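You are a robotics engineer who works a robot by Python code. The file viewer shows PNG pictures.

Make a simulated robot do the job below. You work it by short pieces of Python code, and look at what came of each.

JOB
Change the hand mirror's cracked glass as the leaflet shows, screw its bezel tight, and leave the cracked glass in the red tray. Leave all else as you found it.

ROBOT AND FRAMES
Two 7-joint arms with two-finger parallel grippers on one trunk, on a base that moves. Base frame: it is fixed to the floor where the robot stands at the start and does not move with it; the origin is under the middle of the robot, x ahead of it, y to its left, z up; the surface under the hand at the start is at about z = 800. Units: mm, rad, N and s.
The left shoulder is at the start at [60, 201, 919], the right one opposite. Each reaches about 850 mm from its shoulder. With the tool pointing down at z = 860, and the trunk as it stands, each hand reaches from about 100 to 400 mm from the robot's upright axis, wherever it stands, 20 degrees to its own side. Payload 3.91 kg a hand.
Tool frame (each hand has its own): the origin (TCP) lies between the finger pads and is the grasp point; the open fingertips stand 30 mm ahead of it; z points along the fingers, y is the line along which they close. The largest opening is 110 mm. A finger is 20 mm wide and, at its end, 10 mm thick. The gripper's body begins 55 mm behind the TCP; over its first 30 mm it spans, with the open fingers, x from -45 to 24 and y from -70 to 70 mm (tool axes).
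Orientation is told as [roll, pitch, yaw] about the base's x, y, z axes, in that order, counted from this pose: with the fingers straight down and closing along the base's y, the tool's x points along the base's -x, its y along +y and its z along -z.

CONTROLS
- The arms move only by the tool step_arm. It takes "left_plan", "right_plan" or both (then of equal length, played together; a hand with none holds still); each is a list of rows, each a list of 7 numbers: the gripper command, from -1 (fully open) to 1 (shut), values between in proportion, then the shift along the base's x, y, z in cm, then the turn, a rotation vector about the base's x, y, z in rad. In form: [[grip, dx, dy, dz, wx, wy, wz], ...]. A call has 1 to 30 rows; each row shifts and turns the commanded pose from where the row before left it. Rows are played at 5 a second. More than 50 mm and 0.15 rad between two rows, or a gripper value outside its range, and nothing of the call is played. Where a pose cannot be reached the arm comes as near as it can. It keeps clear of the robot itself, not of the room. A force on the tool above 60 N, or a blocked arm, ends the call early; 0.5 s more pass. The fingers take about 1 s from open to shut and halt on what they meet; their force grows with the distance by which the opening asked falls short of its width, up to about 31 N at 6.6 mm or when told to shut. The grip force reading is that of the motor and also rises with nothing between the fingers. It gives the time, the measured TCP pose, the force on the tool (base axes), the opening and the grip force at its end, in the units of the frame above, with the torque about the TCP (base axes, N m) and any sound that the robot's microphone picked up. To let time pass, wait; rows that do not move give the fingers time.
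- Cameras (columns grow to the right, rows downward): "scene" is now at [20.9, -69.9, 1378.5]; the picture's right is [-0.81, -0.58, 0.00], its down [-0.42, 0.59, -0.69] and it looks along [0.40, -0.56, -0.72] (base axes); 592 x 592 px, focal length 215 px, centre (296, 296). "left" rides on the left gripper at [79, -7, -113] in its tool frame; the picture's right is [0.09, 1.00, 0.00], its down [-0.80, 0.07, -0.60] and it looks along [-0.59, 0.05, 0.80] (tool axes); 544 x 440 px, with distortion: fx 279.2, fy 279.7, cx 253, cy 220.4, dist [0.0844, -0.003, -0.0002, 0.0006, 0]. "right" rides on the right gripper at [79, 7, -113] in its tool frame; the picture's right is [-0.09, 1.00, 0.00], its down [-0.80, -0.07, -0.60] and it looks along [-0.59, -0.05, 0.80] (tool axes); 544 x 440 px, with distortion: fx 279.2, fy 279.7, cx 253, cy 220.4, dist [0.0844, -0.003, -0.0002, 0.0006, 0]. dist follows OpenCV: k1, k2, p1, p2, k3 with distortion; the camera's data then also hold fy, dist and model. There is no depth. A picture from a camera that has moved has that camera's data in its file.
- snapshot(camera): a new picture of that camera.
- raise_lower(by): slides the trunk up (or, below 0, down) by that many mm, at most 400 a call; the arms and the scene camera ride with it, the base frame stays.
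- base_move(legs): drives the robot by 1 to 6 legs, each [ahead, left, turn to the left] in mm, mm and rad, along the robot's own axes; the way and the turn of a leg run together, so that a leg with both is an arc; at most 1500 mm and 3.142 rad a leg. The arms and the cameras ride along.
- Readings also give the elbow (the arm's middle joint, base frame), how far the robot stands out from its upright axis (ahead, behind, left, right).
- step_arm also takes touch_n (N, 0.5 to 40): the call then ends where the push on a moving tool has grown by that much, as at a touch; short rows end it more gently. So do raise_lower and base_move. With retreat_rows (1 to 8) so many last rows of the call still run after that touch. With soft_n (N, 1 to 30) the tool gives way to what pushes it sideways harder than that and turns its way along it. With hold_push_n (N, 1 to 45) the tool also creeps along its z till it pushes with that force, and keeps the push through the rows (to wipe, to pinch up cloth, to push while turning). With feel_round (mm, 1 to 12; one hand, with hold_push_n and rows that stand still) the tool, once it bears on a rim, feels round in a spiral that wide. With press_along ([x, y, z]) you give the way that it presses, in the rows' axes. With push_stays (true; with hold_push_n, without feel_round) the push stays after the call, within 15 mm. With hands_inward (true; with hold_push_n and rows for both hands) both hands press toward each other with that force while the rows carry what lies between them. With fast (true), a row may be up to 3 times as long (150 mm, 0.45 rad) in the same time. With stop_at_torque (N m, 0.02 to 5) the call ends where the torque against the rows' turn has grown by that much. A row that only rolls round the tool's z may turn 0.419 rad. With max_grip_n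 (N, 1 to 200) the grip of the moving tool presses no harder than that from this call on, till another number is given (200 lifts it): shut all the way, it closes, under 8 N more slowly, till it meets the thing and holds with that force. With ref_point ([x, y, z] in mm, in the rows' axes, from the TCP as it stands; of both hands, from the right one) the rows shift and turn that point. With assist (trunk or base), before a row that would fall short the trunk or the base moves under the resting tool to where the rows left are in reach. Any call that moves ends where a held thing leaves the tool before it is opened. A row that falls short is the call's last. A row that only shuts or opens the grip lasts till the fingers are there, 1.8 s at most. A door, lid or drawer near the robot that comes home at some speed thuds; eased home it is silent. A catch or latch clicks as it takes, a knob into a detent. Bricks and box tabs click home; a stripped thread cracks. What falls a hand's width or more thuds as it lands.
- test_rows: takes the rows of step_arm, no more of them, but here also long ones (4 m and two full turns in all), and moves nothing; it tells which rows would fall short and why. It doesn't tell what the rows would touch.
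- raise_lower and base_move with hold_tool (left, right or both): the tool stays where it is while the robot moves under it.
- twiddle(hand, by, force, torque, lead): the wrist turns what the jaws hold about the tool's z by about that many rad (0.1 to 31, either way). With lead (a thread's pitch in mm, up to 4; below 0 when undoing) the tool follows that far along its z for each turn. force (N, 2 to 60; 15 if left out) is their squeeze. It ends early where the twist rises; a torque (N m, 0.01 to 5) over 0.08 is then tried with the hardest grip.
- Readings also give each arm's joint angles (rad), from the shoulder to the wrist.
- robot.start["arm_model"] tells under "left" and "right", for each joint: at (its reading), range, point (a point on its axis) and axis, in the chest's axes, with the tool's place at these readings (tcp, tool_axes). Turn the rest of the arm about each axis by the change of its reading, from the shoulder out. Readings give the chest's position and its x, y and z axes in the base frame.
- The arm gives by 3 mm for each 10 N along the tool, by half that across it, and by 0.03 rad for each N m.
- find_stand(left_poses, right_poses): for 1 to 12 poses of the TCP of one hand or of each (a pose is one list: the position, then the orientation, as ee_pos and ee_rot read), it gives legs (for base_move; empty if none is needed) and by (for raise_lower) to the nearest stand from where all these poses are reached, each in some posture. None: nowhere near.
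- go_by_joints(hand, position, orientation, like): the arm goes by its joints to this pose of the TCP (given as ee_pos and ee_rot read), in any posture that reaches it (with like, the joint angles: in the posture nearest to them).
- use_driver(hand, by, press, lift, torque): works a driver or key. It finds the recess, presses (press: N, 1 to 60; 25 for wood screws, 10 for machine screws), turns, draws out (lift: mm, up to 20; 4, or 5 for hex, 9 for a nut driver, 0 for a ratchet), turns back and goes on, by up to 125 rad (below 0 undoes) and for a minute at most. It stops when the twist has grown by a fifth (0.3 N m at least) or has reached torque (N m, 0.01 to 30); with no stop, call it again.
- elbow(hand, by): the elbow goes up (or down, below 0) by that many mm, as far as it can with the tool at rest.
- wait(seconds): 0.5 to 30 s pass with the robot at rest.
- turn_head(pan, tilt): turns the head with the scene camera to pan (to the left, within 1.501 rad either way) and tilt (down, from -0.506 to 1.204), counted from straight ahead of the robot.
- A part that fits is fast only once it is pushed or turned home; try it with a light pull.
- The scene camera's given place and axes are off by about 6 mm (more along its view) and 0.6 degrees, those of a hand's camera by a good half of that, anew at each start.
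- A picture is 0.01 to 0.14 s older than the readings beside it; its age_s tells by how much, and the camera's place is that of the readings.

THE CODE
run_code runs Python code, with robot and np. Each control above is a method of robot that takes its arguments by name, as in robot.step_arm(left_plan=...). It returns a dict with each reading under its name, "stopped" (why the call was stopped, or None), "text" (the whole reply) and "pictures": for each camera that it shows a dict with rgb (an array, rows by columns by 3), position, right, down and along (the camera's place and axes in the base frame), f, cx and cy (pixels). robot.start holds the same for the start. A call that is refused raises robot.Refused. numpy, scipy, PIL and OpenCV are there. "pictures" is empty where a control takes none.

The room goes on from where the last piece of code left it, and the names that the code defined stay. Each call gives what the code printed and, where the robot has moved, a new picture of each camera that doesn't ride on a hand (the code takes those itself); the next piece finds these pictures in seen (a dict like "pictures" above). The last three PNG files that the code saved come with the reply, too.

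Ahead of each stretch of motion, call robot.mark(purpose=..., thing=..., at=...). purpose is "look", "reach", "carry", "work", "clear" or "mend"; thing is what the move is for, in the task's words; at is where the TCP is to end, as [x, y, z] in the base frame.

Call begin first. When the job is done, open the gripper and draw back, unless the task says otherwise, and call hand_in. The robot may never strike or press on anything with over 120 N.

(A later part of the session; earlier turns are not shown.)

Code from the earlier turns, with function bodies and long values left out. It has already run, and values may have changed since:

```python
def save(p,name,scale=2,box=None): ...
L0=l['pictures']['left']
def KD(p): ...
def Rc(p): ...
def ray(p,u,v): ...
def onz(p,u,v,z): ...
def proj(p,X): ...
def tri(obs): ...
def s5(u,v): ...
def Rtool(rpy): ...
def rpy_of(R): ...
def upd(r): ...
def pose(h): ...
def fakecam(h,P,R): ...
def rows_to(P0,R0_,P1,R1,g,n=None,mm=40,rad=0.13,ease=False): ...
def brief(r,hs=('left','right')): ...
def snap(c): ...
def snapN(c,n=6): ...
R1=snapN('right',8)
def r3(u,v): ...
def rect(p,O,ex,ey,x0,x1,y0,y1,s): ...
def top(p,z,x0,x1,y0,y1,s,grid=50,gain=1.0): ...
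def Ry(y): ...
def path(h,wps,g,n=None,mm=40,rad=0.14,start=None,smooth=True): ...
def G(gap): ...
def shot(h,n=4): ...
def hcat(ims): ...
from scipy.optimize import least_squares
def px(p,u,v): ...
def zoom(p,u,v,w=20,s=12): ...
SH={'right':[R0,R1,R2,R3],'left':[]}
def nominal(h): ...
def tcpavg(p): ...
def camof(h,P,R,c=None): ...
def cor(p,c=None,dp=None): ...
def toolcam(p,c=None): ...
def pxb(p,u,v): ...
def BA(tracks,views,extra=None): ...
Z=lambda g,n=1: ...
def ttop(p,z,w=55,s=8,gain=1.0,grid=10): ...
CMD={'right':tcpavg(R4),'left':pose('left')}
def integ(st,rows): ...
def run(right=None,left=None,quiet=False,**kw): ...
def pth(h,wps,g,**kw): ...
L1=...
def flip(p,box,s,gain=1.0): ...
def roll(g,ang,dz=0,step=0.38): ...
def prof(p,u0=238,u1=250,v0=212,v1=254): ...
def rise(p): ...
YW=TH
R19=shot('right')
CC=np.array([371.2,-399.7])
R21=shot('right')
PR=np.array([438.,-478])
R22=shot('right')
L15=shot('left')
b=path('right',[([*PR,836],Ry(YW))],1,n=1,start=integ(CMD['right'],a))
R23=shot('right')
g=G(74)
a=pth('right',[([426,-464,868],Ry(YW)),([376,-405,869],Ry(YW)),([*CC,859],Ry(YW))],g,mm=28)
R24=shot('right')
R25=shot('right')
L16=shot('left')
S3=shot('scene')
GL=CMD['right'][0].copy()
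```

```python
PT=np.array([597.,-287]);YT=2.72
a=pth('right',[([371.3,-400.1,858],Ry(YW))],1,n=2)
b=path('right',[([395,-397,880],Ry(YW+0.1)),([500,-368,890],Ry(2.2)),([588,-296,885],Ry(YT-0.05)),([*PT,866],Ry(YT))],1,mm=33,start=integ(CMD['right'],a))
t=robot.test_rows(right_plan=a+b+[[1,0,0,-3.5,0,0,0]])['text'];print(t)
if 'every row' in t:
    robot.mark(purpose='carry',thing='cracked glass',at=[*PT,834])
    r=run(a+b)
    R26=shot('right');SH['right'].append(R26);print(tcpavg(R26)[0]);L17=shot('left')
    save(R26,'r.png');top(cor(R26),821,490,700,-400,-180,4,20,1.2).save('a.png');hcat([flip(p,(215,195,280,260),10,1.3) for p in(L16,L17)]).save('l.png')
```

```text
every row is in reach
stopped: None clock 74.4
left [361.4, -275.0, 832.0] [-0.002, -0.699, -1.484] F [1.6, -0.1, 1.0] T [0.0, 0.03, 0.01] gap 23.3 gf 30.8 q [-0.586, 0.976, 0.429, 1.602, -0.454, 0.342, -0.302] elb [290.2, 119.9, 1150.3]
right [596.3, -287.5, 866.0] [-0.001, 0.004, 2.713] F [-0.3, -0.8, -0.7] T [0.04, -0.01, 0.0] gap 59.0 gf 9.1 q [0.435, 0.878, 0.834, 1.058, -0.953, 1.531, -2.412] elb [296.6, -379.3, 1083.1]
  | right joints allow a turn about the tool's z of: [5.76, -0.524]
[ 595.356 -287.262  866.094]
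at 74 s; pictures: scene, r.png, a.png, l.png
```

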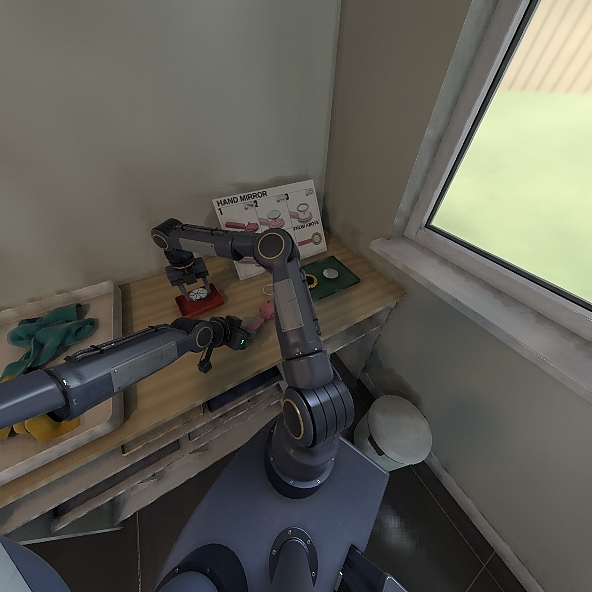

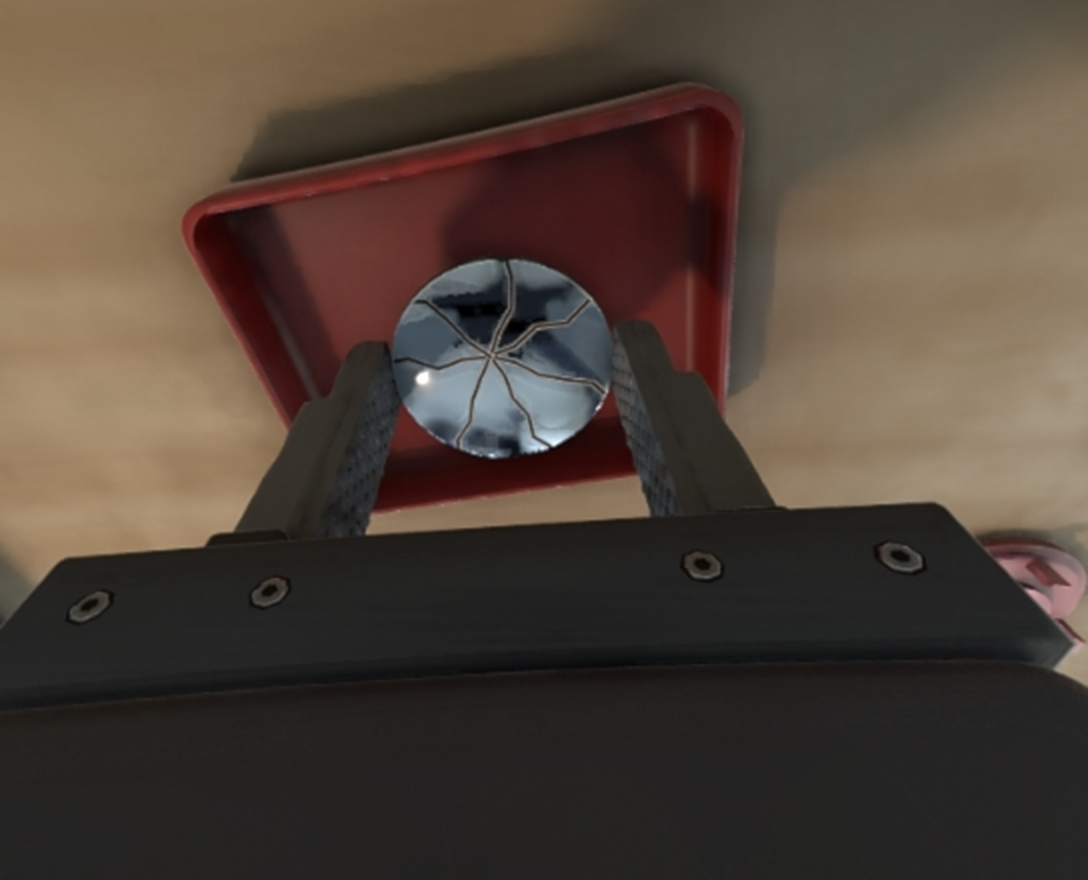

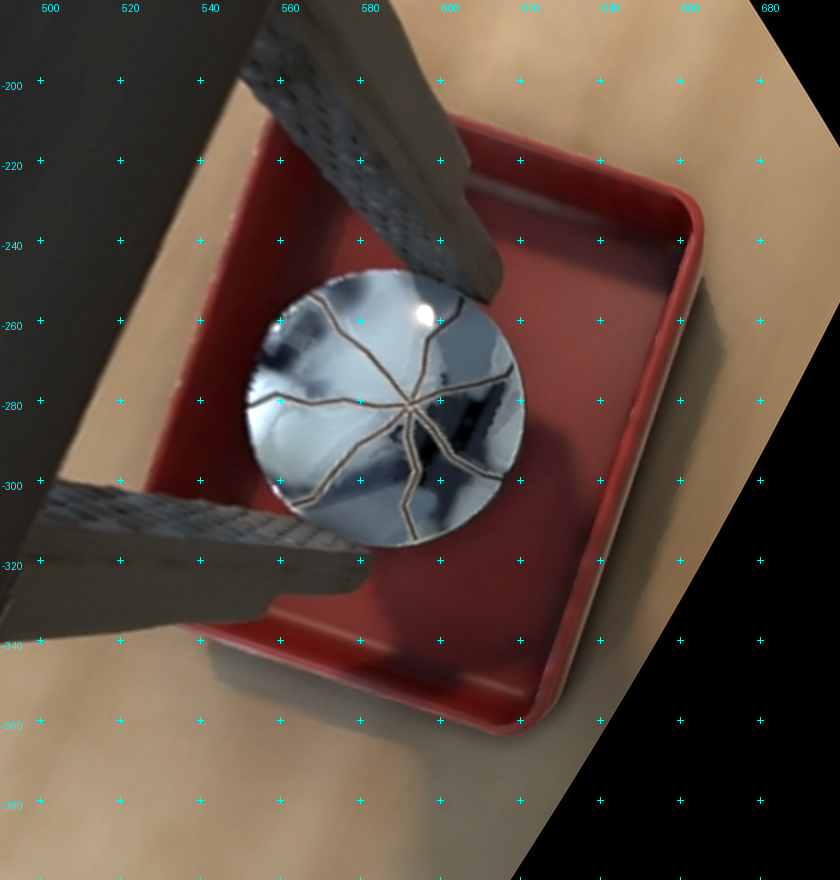

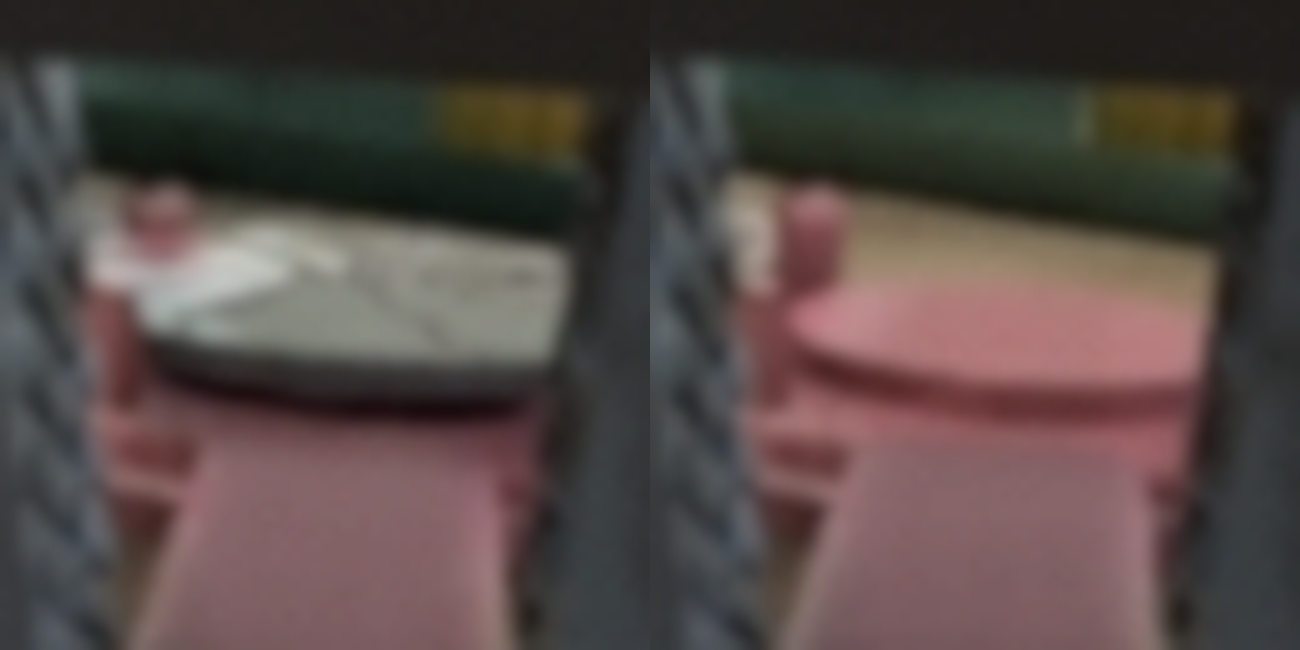

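```python
PT=np.array([594.,-281.5])
run(pth('right',[([*PT,838],Ry(YT+0.06))],1,n=3),quiet=True)
r=run([[1,0,0,-0.1,0,0,0]]*10,touch_n=2.5)
R27=shot('right');print(tcpavg(R27)[0])
if r['stopped'] and tcpavg(R27)[0][2]<836:
    CMD['right']=(tcpavg(R27)[0],Ry(YT+0.06))
    g=G(73)
    robot.mark(purpose='clear',thing='cracked glass',at=[*PT,870])
    r=run([[1,0,0,0.05,0,0,0]]+Z(g,2)+[[g,0,0,1.2,0,0,0]]*3)
    R28=shot('right');save(R28,'r.png')
S4=shot('scene')
hcat([top(S4,816,240,400,-740,-540,4,10,1.8),top(cor(R1),816,240,400,-740,-540,4,10,1.5),top(cor(R19),816,240,400,-740,-540,4,10,1.5)]).save('b.png')
save(S4,'s.png',14,(290,250,370,310))
```

```text
stopped: stopped in row 7 (right hand): the force on the tool changed by as much as was asked; the commanded pose now lies on the row's line, as far along as the tool got clock 77.5
left [361.4, -275.1, 831.9] [-0.002, -0.699, -1.484] F [-0.1, 0.4, 0.8] T [0.01, 0.0, 0.01] gap 23.3 gf 31.2 q [-0.586, 0.976, 0.431, 1.602, -0.454, 0.344, -0.304] elb [290.2, 119.9, 1150.3]
right [593.6, -281.0, 834.2] [0.0, -0.001, 2.776] F [-0.4, 0.9, 0.6] T [-0.03, 0.07, -0.06] gap 59.0 gf 9.3 q [0.466, 0.915, 0.846, 1.119, -0.99, 1.473, -2.431] elb [299.3, -385.1, 1069.2]
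  | right joints allow a turn about the tool's z of: [6.283, -0.524]
  | stopped in row 7 (right hand): the force on the tool changed by as much as was asked; the commanded pose now lies on the row's line, as far along as the tool got
[ 594.036 -281.019  833.492]
stopped: None clock 79.4
left [361.4, -275.1, 831.9] [-0.002, -0.699, -1.484] F [-0.1, 0.2, 0.0] T [-0.03, -0.03, 0.02] gap 23.3 gf 31.2 q [-0.586, 0.976, 0.431, 1.602, -0.454, 0.346, -0.304] elb [290.2, 119.9, 1150.3]
right [592.3, -281.7, 870.7] [0.0, -0.003, 2.776] F [-0.3, -0.5, 0.0] T [0.03, -0.03, 0.0] gap 73.0 gf 0.1 q [0.436, 0.873, 0.855, 1.068, -0.958, 1.546, -2.457] elb [295.8, -378.7, 1084.6]
  | right joints allow a turn about the tool's z of: [5.76, -0.524]
at 79 s; pictures: scene, r.png, b.png, s.png
```

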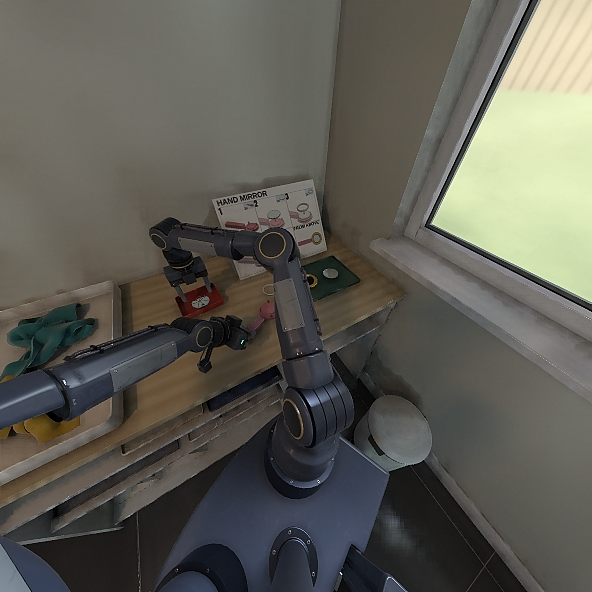

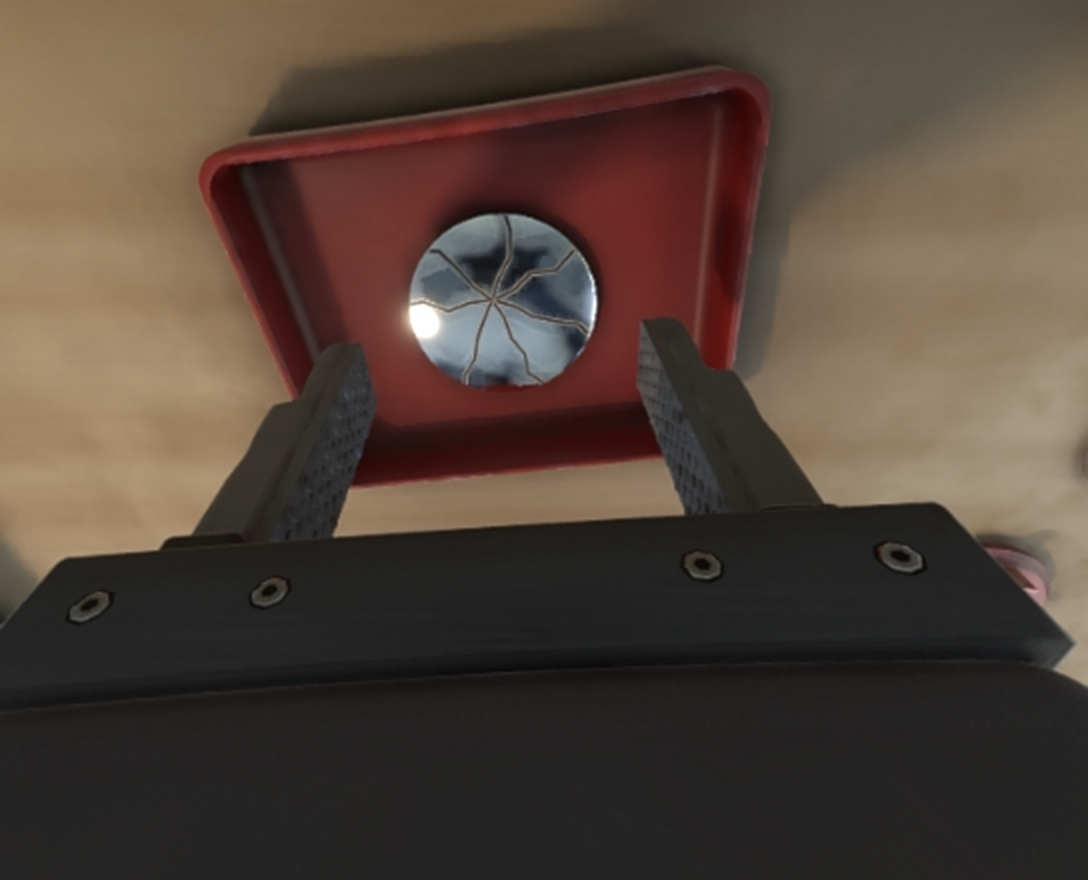

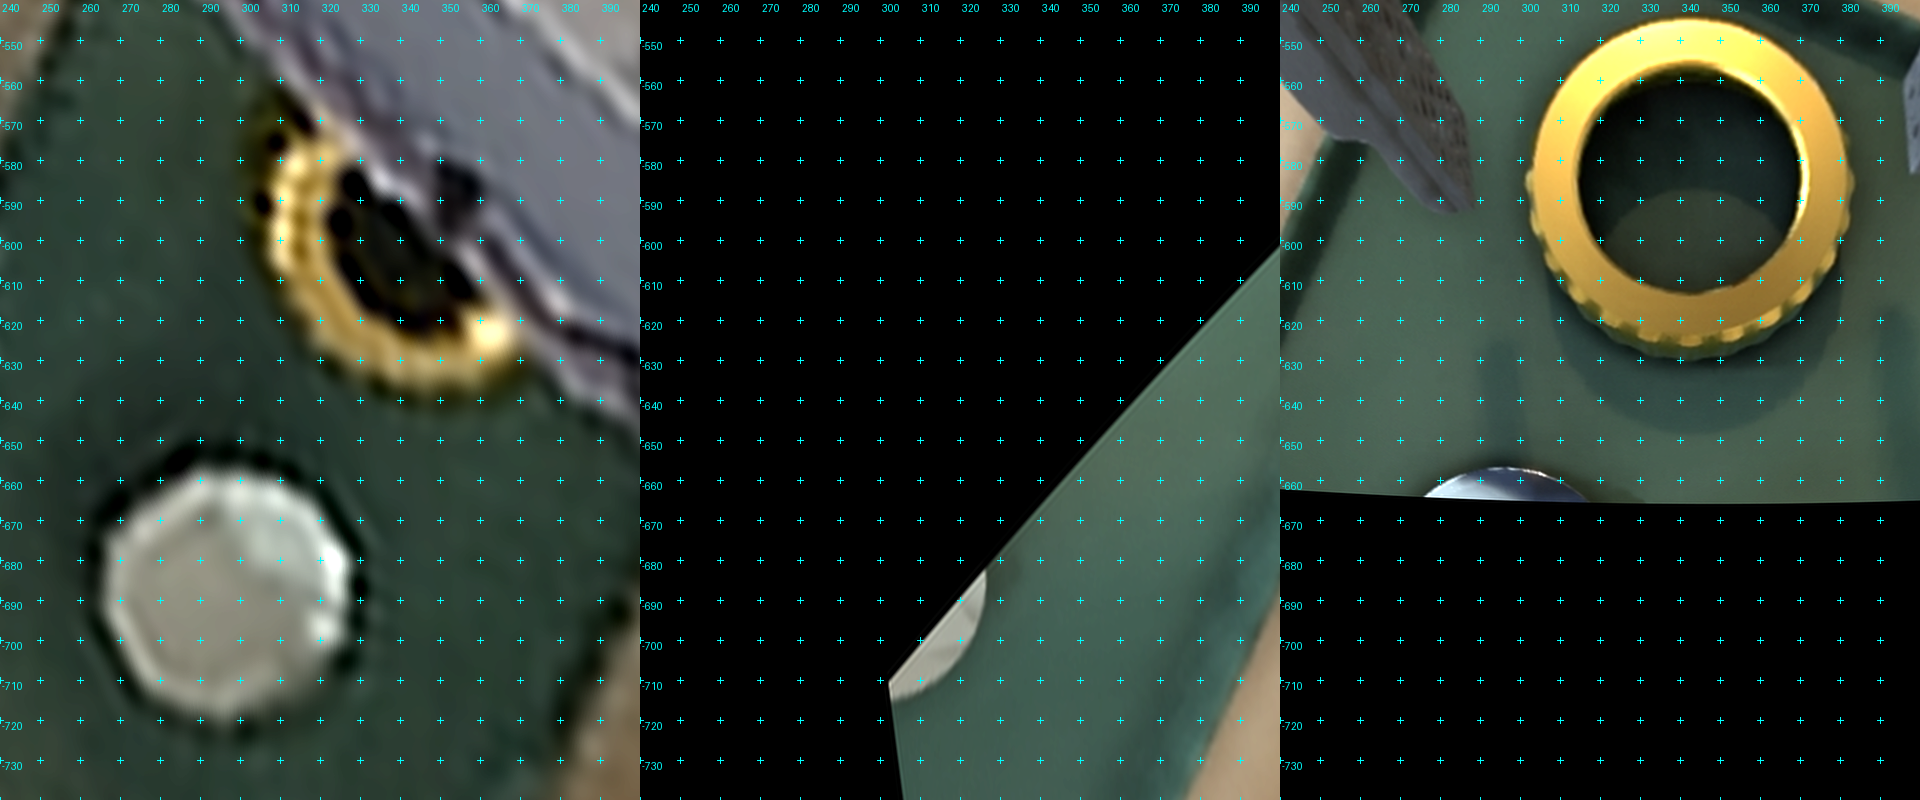

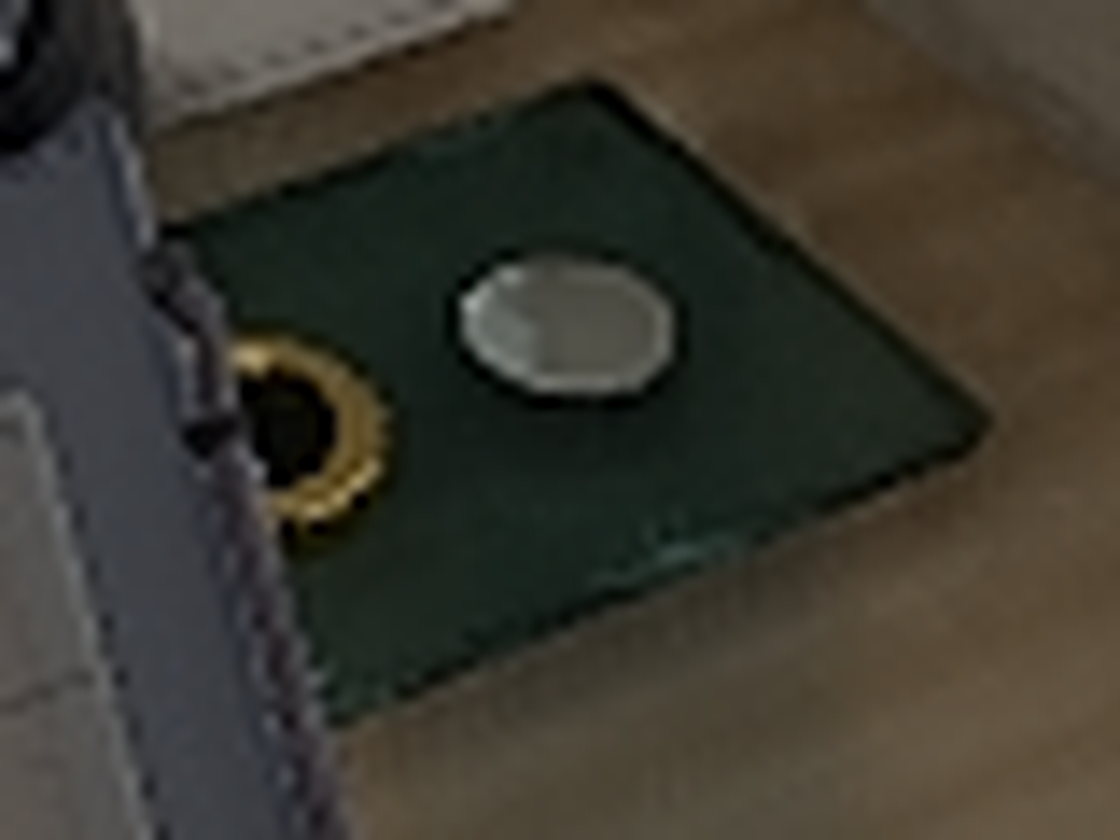

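```python
PN=np.array([296.,-686]);g=G(78)
a=pth('right',[([570,-302,888],Ry(2.7)),([498,-372,895],Ry(2.4)),([380,-540,895],Ry(1.95)),([306,-670,884],Ry(YW)),([*PN,868],Ry(YW))],g,mm=42)
t=robot.test_rows(right_plan=a+[[1,0,0,-3.5,0,0,0]])['text'];print(t)
if 'every row' in t:
    robot.mark(purpose='reach',thing='new glass',at=[*PN,842])
    r=run(a+Z(g))
    R29=shot('right');SH['right'].append(R29);print(tcpavg(R29)[0])
    save(R29,'r.png');ttop(R29,52,s=9,gain=1.3).save('a.png')
```

```text
every row is in reach
stopped: None clock 82.7
left [361.4, -275.0, 832.0] [-0.002, -0.699, -1.484] F [0.2, 0.0, 0.4] T [-0.01, -0.01, 0.01] gap 23.3 gf 31.0 q [-0.581, 0.976, 0.433, 1.602, -0.452, 0.346, -0.305] elb [292.2, 118.7, 1148.6]
right [295.0, -687.1, 867.7] [0.005, 0.003, 1.653] F [0.5, 0.1, -0.2] T [0.01, 0.04, 0.0] gap 78.1 gf 0.1 q [1.442, 0.541, 0.726, 1.072, -0.595, 1.388, -2.456] elb [84.6, -464.6, 1133.3]
  | right joints allow a turn about the tool's z of: [5.76, -0.698]
[ 294.858 -686.787  868.157]
at 83 s; pictures: scene, r.png, a.png
```

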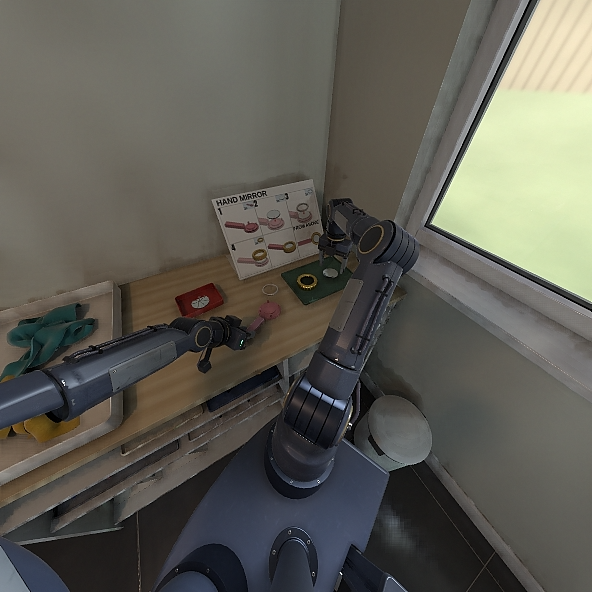

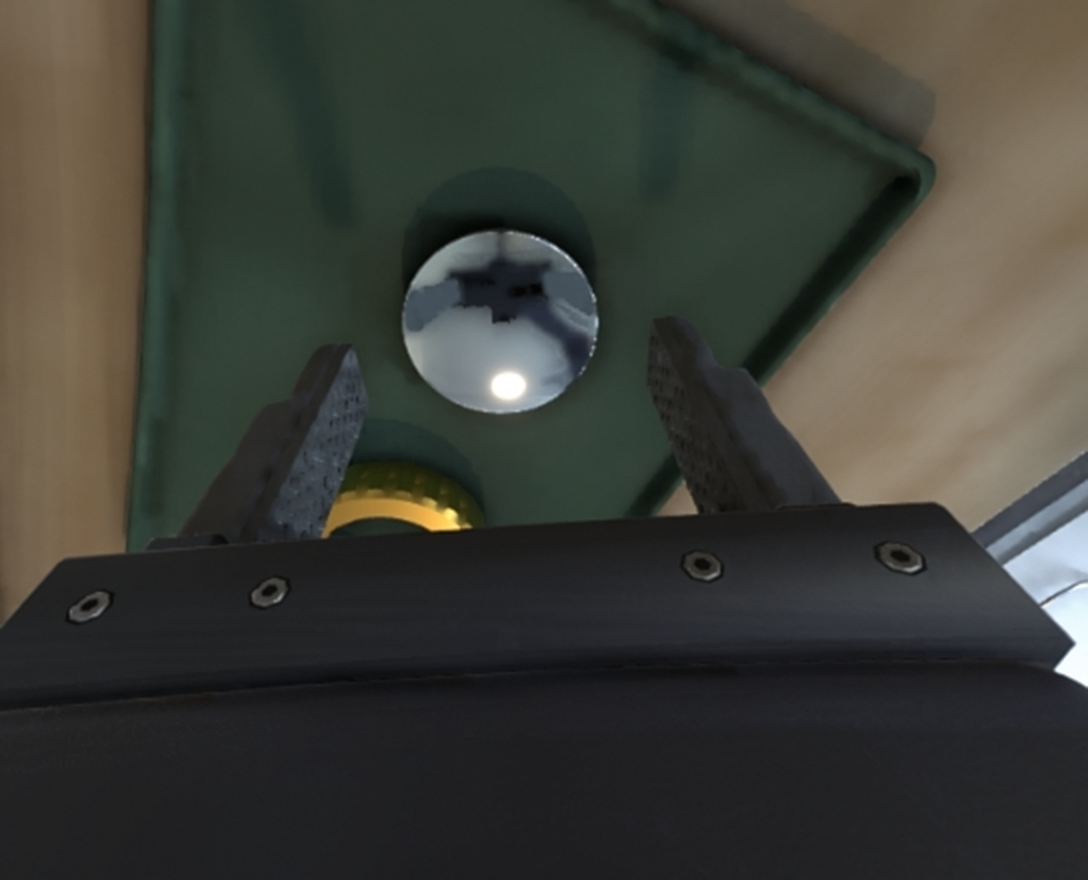

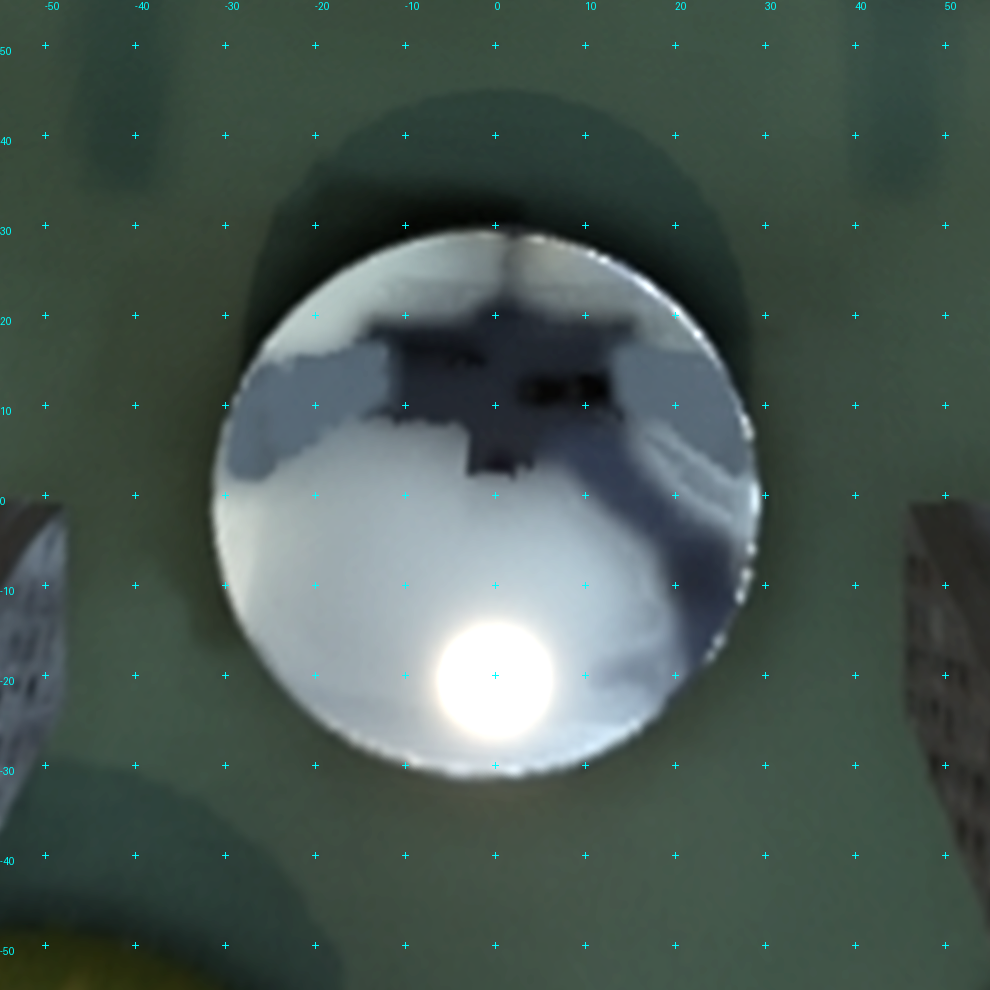

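```python
from scipy.ndimage import map_coordinates,gaussian_filter1d
def circ(cam,z,c0,r0,w=2.5,angs=None,it=2):
    img=cam['rgb'].astype(float);img=(img/255)**2.2
    c0=np.array(c0,float)
    angs=np.radians(np.arange(0,360,3)) if angs is None else np.radians(angs)
    for _ in range(it):
        rs=np.arange(r0-w,r0+w,0.05);pts=[]
        for a in angs:
            X=np.c_[c0[0]+rs*np.cos(a),c0[1]+rs*np.sin(a),np.full(len(rs),z)];uv=proj(cam,X)
            v=np.stack([map_coordinates(img[...,k],[uv[:,1],uv[:,0]],order=1) for k in range(3)],1)
            gr=np.linalg.norm(gaussian_filter1d(v**0.6,7,axis=0,order=1,mode='nearest'),axis=1);i=gr.argmax()
            if 5<i<len(rs)-5: pts.append(X[i,:2])
        pts=np.array(pts)
        s=least_squares(lambda x:np.linalg.norm(pts-x[:2],axis=1)-x[2],[*c0,r0],loss='cauchy',f_scale=0.15)
        c0=s.x[:2];r0=s.x[2];w=1.5
    return s.x,np.median(np.abs(s.fun))
for n,p,z,c in[('old24',R24,41.5,(0.9,0)),('old25',R25,26,(0,0)),('old26',R26,26,(0,0)),('old28',R28,63,(0,0)),('new',R29,52,(-1,-1))]:
    print(n,circ(toolcam(p),z,c,30.2))
```

```text
old24 (array([ 0.813, -0.194, 30.179]), np.float64(0.15937140192467325))
old25 (array([ 0.243, -0.072, 30.246]), np.float64(0.24175408320131275))
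old26 (array([ 0.114,  0.007, 30.38 ]), np.float64(0.11680512445333413))
old28 (array([ 0.685, -0.118, 30.306]), np.float64(0.1047099925260433))
new (array([-0.873, -0.911, 30.399]), np.float64(0.10158033019992985))
at 83 s; pictures: none, as the robot has not moved
```

```python
P=CMD['right'][0]+[0.8,1.0,-25.6]
r=run(pth('right',[(P,Ry(YW))],G(74),n=4)+Z(G(74))+Z(1,3),max_grip_n=10)
R30=shot('right');SH['right'].append(R30);print(tcpavg(R30)[0])
print(circ(toolcam(R30),26,(0,0),30.2))
ttop(R30,26,s=9,gain=1.3).save('a.png')
```

```text
stopped: None clock 85.7
left [361.4, -275.1, 831.9] [-0.002, -0.699, -1.484] F [0.0, 0.5, -0.3] T [0.04, -0.02, 0.03] gap 23.3 gf 31.2 q [-0.581, 0.976, 0.433, 1.602, -0.452, 0.346, -0.305] elb [292.2, 118.7, 1148.6]
right [295.7, -685.1, 842.5] [0.002, -0.001, 1.652] F [-0.4, -0.8, 0.2] T [-0.04, -0.02, -0.01] gap 58.7 gf 8.4 q [1.445, 0.565, 0.712, 1.112, -0.602, 1.326, -2.443] elb [80.4, -467.8, 1124.3]
  | right joints allow a turn about the tool's z of: [5.76, -0.698]
[ 295.956 -684.998  842.289]
(array([-0.222,  0.062, 30.289]), np.float64(0.11554771804242137))
at 86 s; pictures: scene, a.png
```

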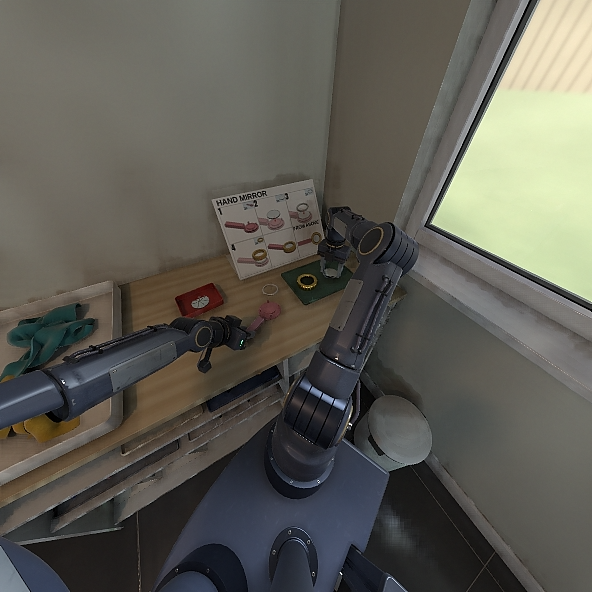

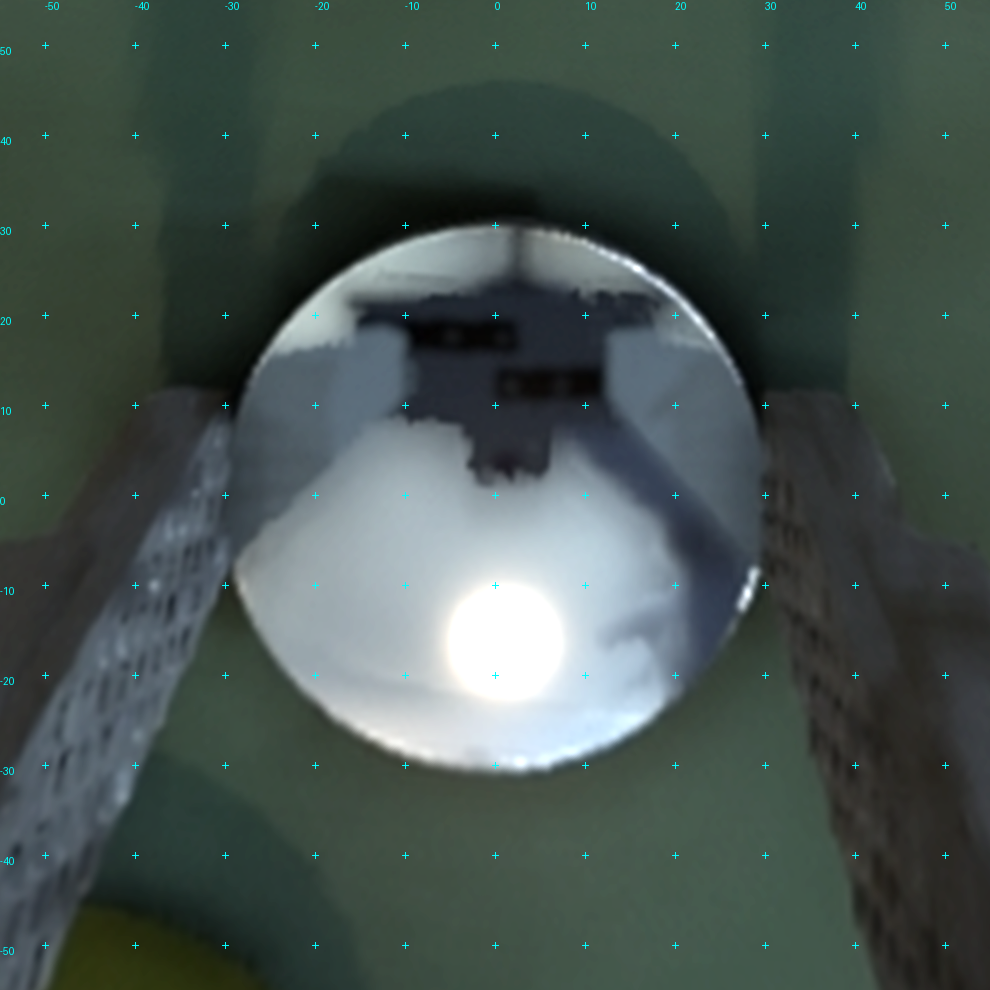

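```python
P0=CMD['right'][0]
a=pth('right',[(P0+[0,0,16],Ry(YW))],1,n=2)
b=path('right',[([302,-662,882],Ry(YW)),([366,-420,882],Ry(YW)),([GL[0],GL[1]-0.3,866],Ry(YW))],1,mm=36,start=integ(CMD['right'],a))
c=path('right',[([GL[0],GL[1]-0.3,856],Ry(YW))],1,n=1,start=integ(CMD['right'],a+b))
robot.mark(purpose='carry',thing='new glass',at=list(GL))
r=run(a+b+c+Z(1))
R31=shot('right');SH['right'].append(R31);print(tcpavg(R31)[0]);L18=shot('left');S5=shot('scene')
print('glass',circ(toolcam(R31),26,(0,0),30.2))
def circf(cam,z,c0,r0,angs,w=2.5):
    img=(cam['rgb'].astype(float)/255)**1.3;c0=np.array(c0,float)
    for _ in range(2):
        rs=np.arange(r0-w,r0+w,0.05);pts=[]
        for a in np.radians(angs):
            X=np.c_[c0[0]+rs*np.cos(a),c0[1]+rs*np.sin(a),np.full(len(rs),z)];uv=proj(cam,X)
            v=np.stack([map_coordinates(img[...,k],[uv[:,1],uv[:,0]],order=1) for k in range(3)],1)
            gr=-gaussian_filter1d((v[:,0]-v[:,1])/(v[:,0]+v[:,1]),7,order=1,mode='nearest');i=gr.argmax()
            if 5<i<len(rs)-5: pts.append(X[i,:2])
        pts=np.array(pts);s=least_squares(lambda x:np.linalg.norm(pts-x,axis=1)-r0,c0,loss='cauchy',f_scale=0.15);c0=s.x;w=1.8
    return c0,np.median(np.abs(s.fun))
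def plate(p,ztcp): return circf(toolcam(p),ztcp-803,(0,0),38.8,np.arange(-70,71,2))
for n,p,z in[('21',R21,849),('22',R22,859.3),('24',R24,859.3),('25',R25,843.3),('31',R31,856)]: print(n,plate(p,z))
hcat([ttop(R24,41.5,s=7,gain=1.2),ttop(R31,38.3,s=7,gain=1.2)]).save('a.png');hcat([flip(p,(215,195,280,260),10,1.3) for p in(L16,L18)]).save('l.png');save(S5,'s.png',14,(290,250,370,310))
```

```text
stopped: None clock 88.8
left [361.3, -275.1, 831.9] [-0.002, -0.699, -1.484] F [-0.5, 0.3, 0.5] T [0.03, -0.01, 0.03] gap 23.3 gf 30.8 q [-0.583, 0.977, 0.431, 1.602, -0.454, 0.344, -0.305] elb [294.4, 120.5, 1151.0]
right [369.9, -403.6, 855.9] [0.002, 0.001, 1.652] F [-0.4, -0.4, 0.0] T [-0.02, 0.02, -0.03] gap 58.7 gf 7.9 q [1.175, 0.239, 0.883, 1.838, -0.585, 1.108, -1.712] elb [92.5, -382.7, 1198.3]
  | right joints allow a turn about the tool's z of: [4.887, -1.745]
[ 370.118 -402.59   855.76 ]
glass (array([-0.164,  0.037, 30.204]), np.float64(0.16629837840132922))
21 (array([ 0.87 , -0.196]), np.float64(0.21513503283664903))
22 (array([ 0.86 , -0.665]), np.float64(0.21396718327084585))
24 (array([ 1.175, -1.208]), np.float64(0.18733176261461892))
25 (array([ 0.755, -0.267]), np.float64(0.15894926656932995))
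31 (array([-0.752, -0.545]), np.float64(0.21250194120072763))
at 89 s; pictures: scene, a.png, l.png, s.png
```

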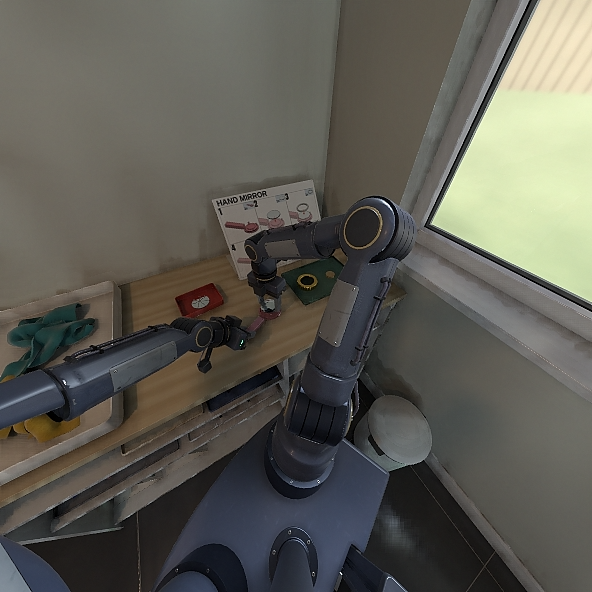

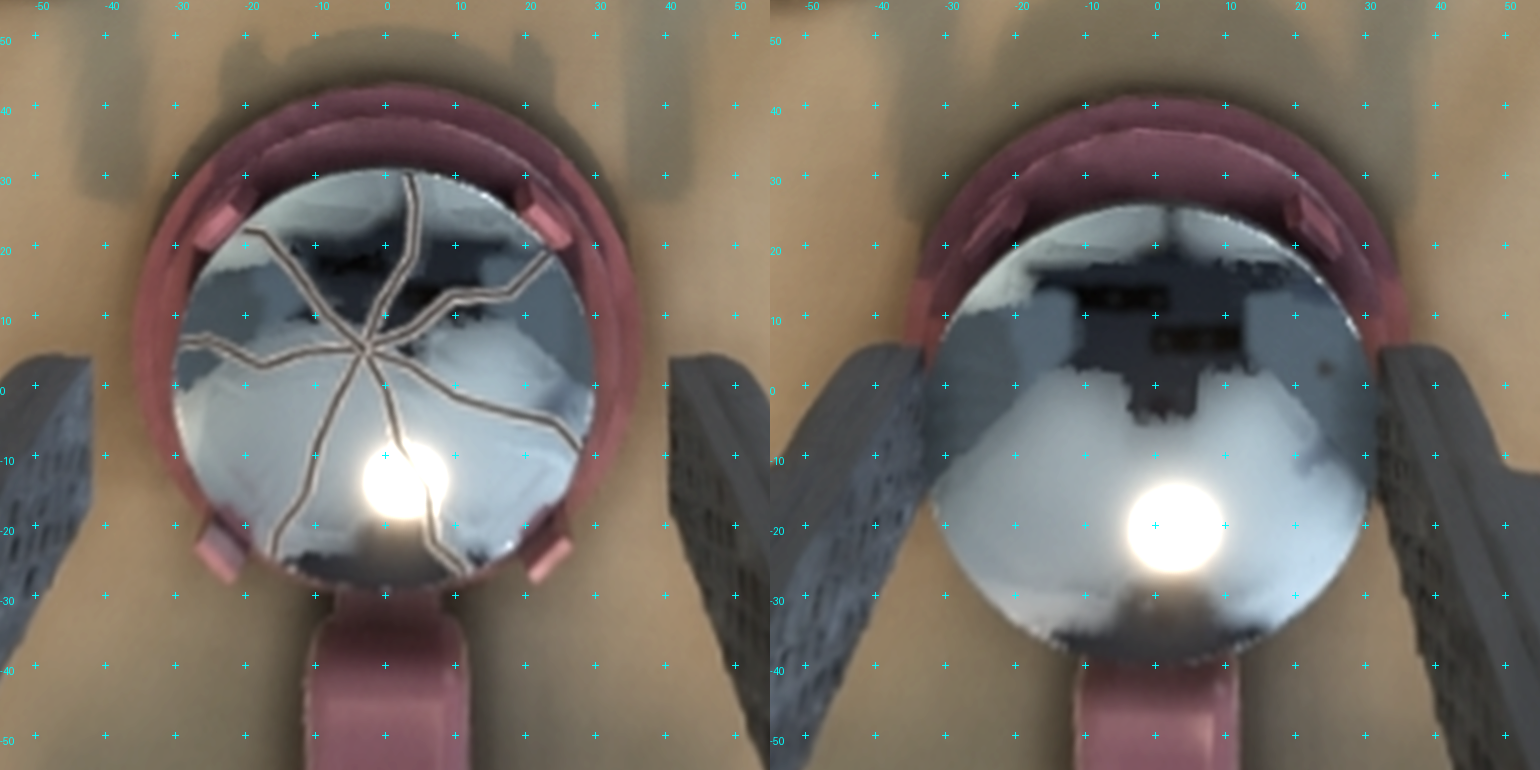

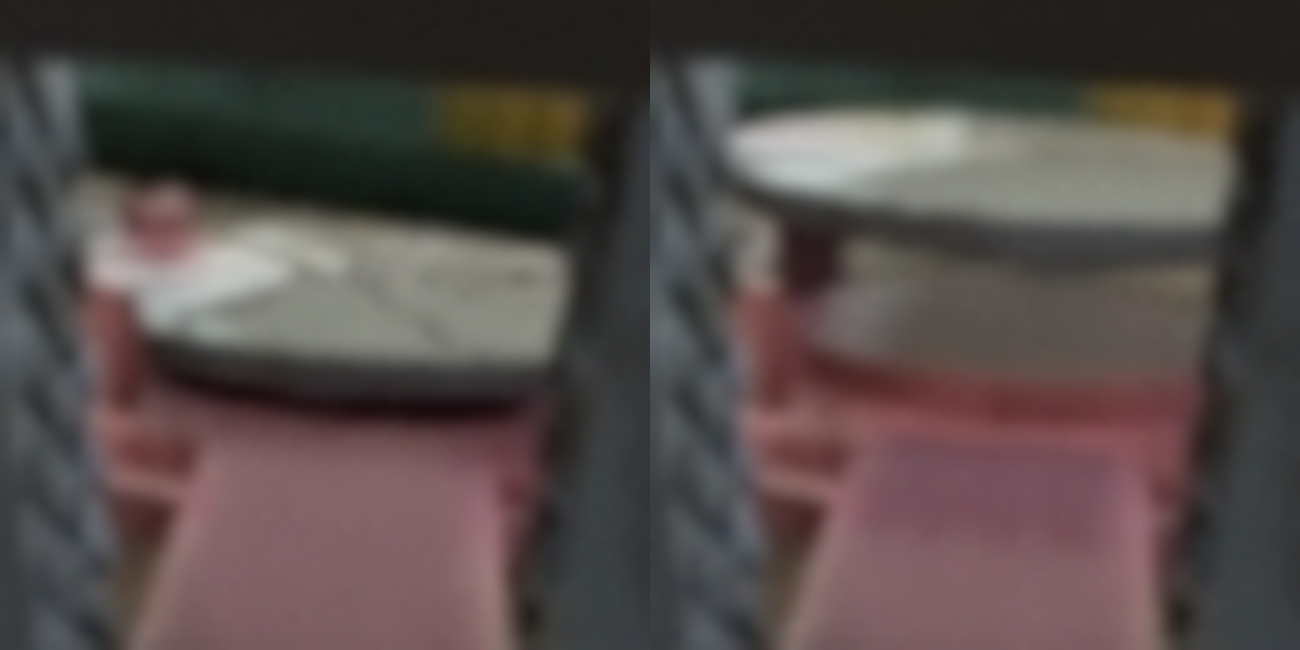

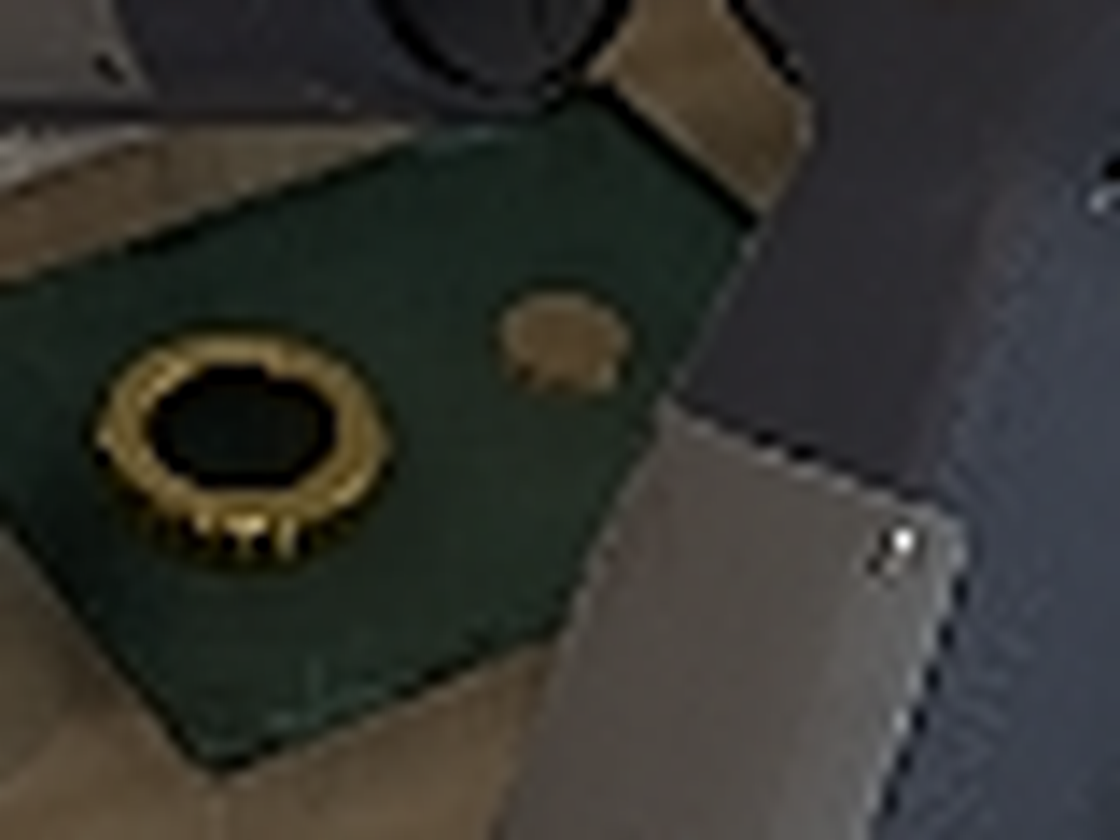

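```python
r=run([[1,0,0.11,-0.25,0,0,0]]+[[1,0,0,-0.2,0,0,0]]*4+[[1,0,0,-0.1,0,0,0]]*5,touch_n=2.2)
R32=shot('right');SH['right'].append(R32);print(tcpavg(R32)[0]);L19=shot('left')
print('glass',circ(toolcam(R32),26,(0,0),30.2),plate(R32,843.3))
hcat([ttop(R25,26,s=7,gain=1.2),ttop(R32,26,s=7,gain=1.2)]).save('a.png');hcat([flip(p,(215,195,280,260),10,1.3) for p in(L16,L19)]).save('l.png')
```

```text
stopped: stopped in row 5 (right hand): the force on the tool changed by as much as was asked; the commanded pose now lies on the row's line, as far along as the tool got clock 90.3
left [361.4, -275.0, 832.0] [-0.002, -0.699, -1.484] F [0.3, 0.2, 0.2] T [0.07, 0.02, 0.01] gap 23.3 gf 30.6 q [-0.583, 0.977, 0.431, 1.6, -0.454, 0.346, -0.304] elb [294.4, 120.5, 1151.0]
right [370.8, -400.5, 850.7] [0.004, 0.0, 1.652] F [-0.2, 0.4, -0.8] T [0.0, -0.02, 0.02] gap 58.7 gf 8.8 q [1.166, 0.251, 0.874, 1.848, -0.6, 1.091, -1.696] elb [93.1, -386.2, 1201.7]
  | right joints allow a turn about the tool's z of: [4.887, -1.745]
  | stopped in row 5 (right hand): the force on the tool changed by as much as was asked; the commanded pose now lies on the row's line, as far along as the tool got
[ 370.71  -400.226  849.719]
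glass (array([-0.124, -0.046, 30.196]), np.float64(0.14855989426257743)) (array([1.73 , 0.271]), np.float64(0.2551334264696905))
at 90 s; pictures: scene, a.png, l.png
```

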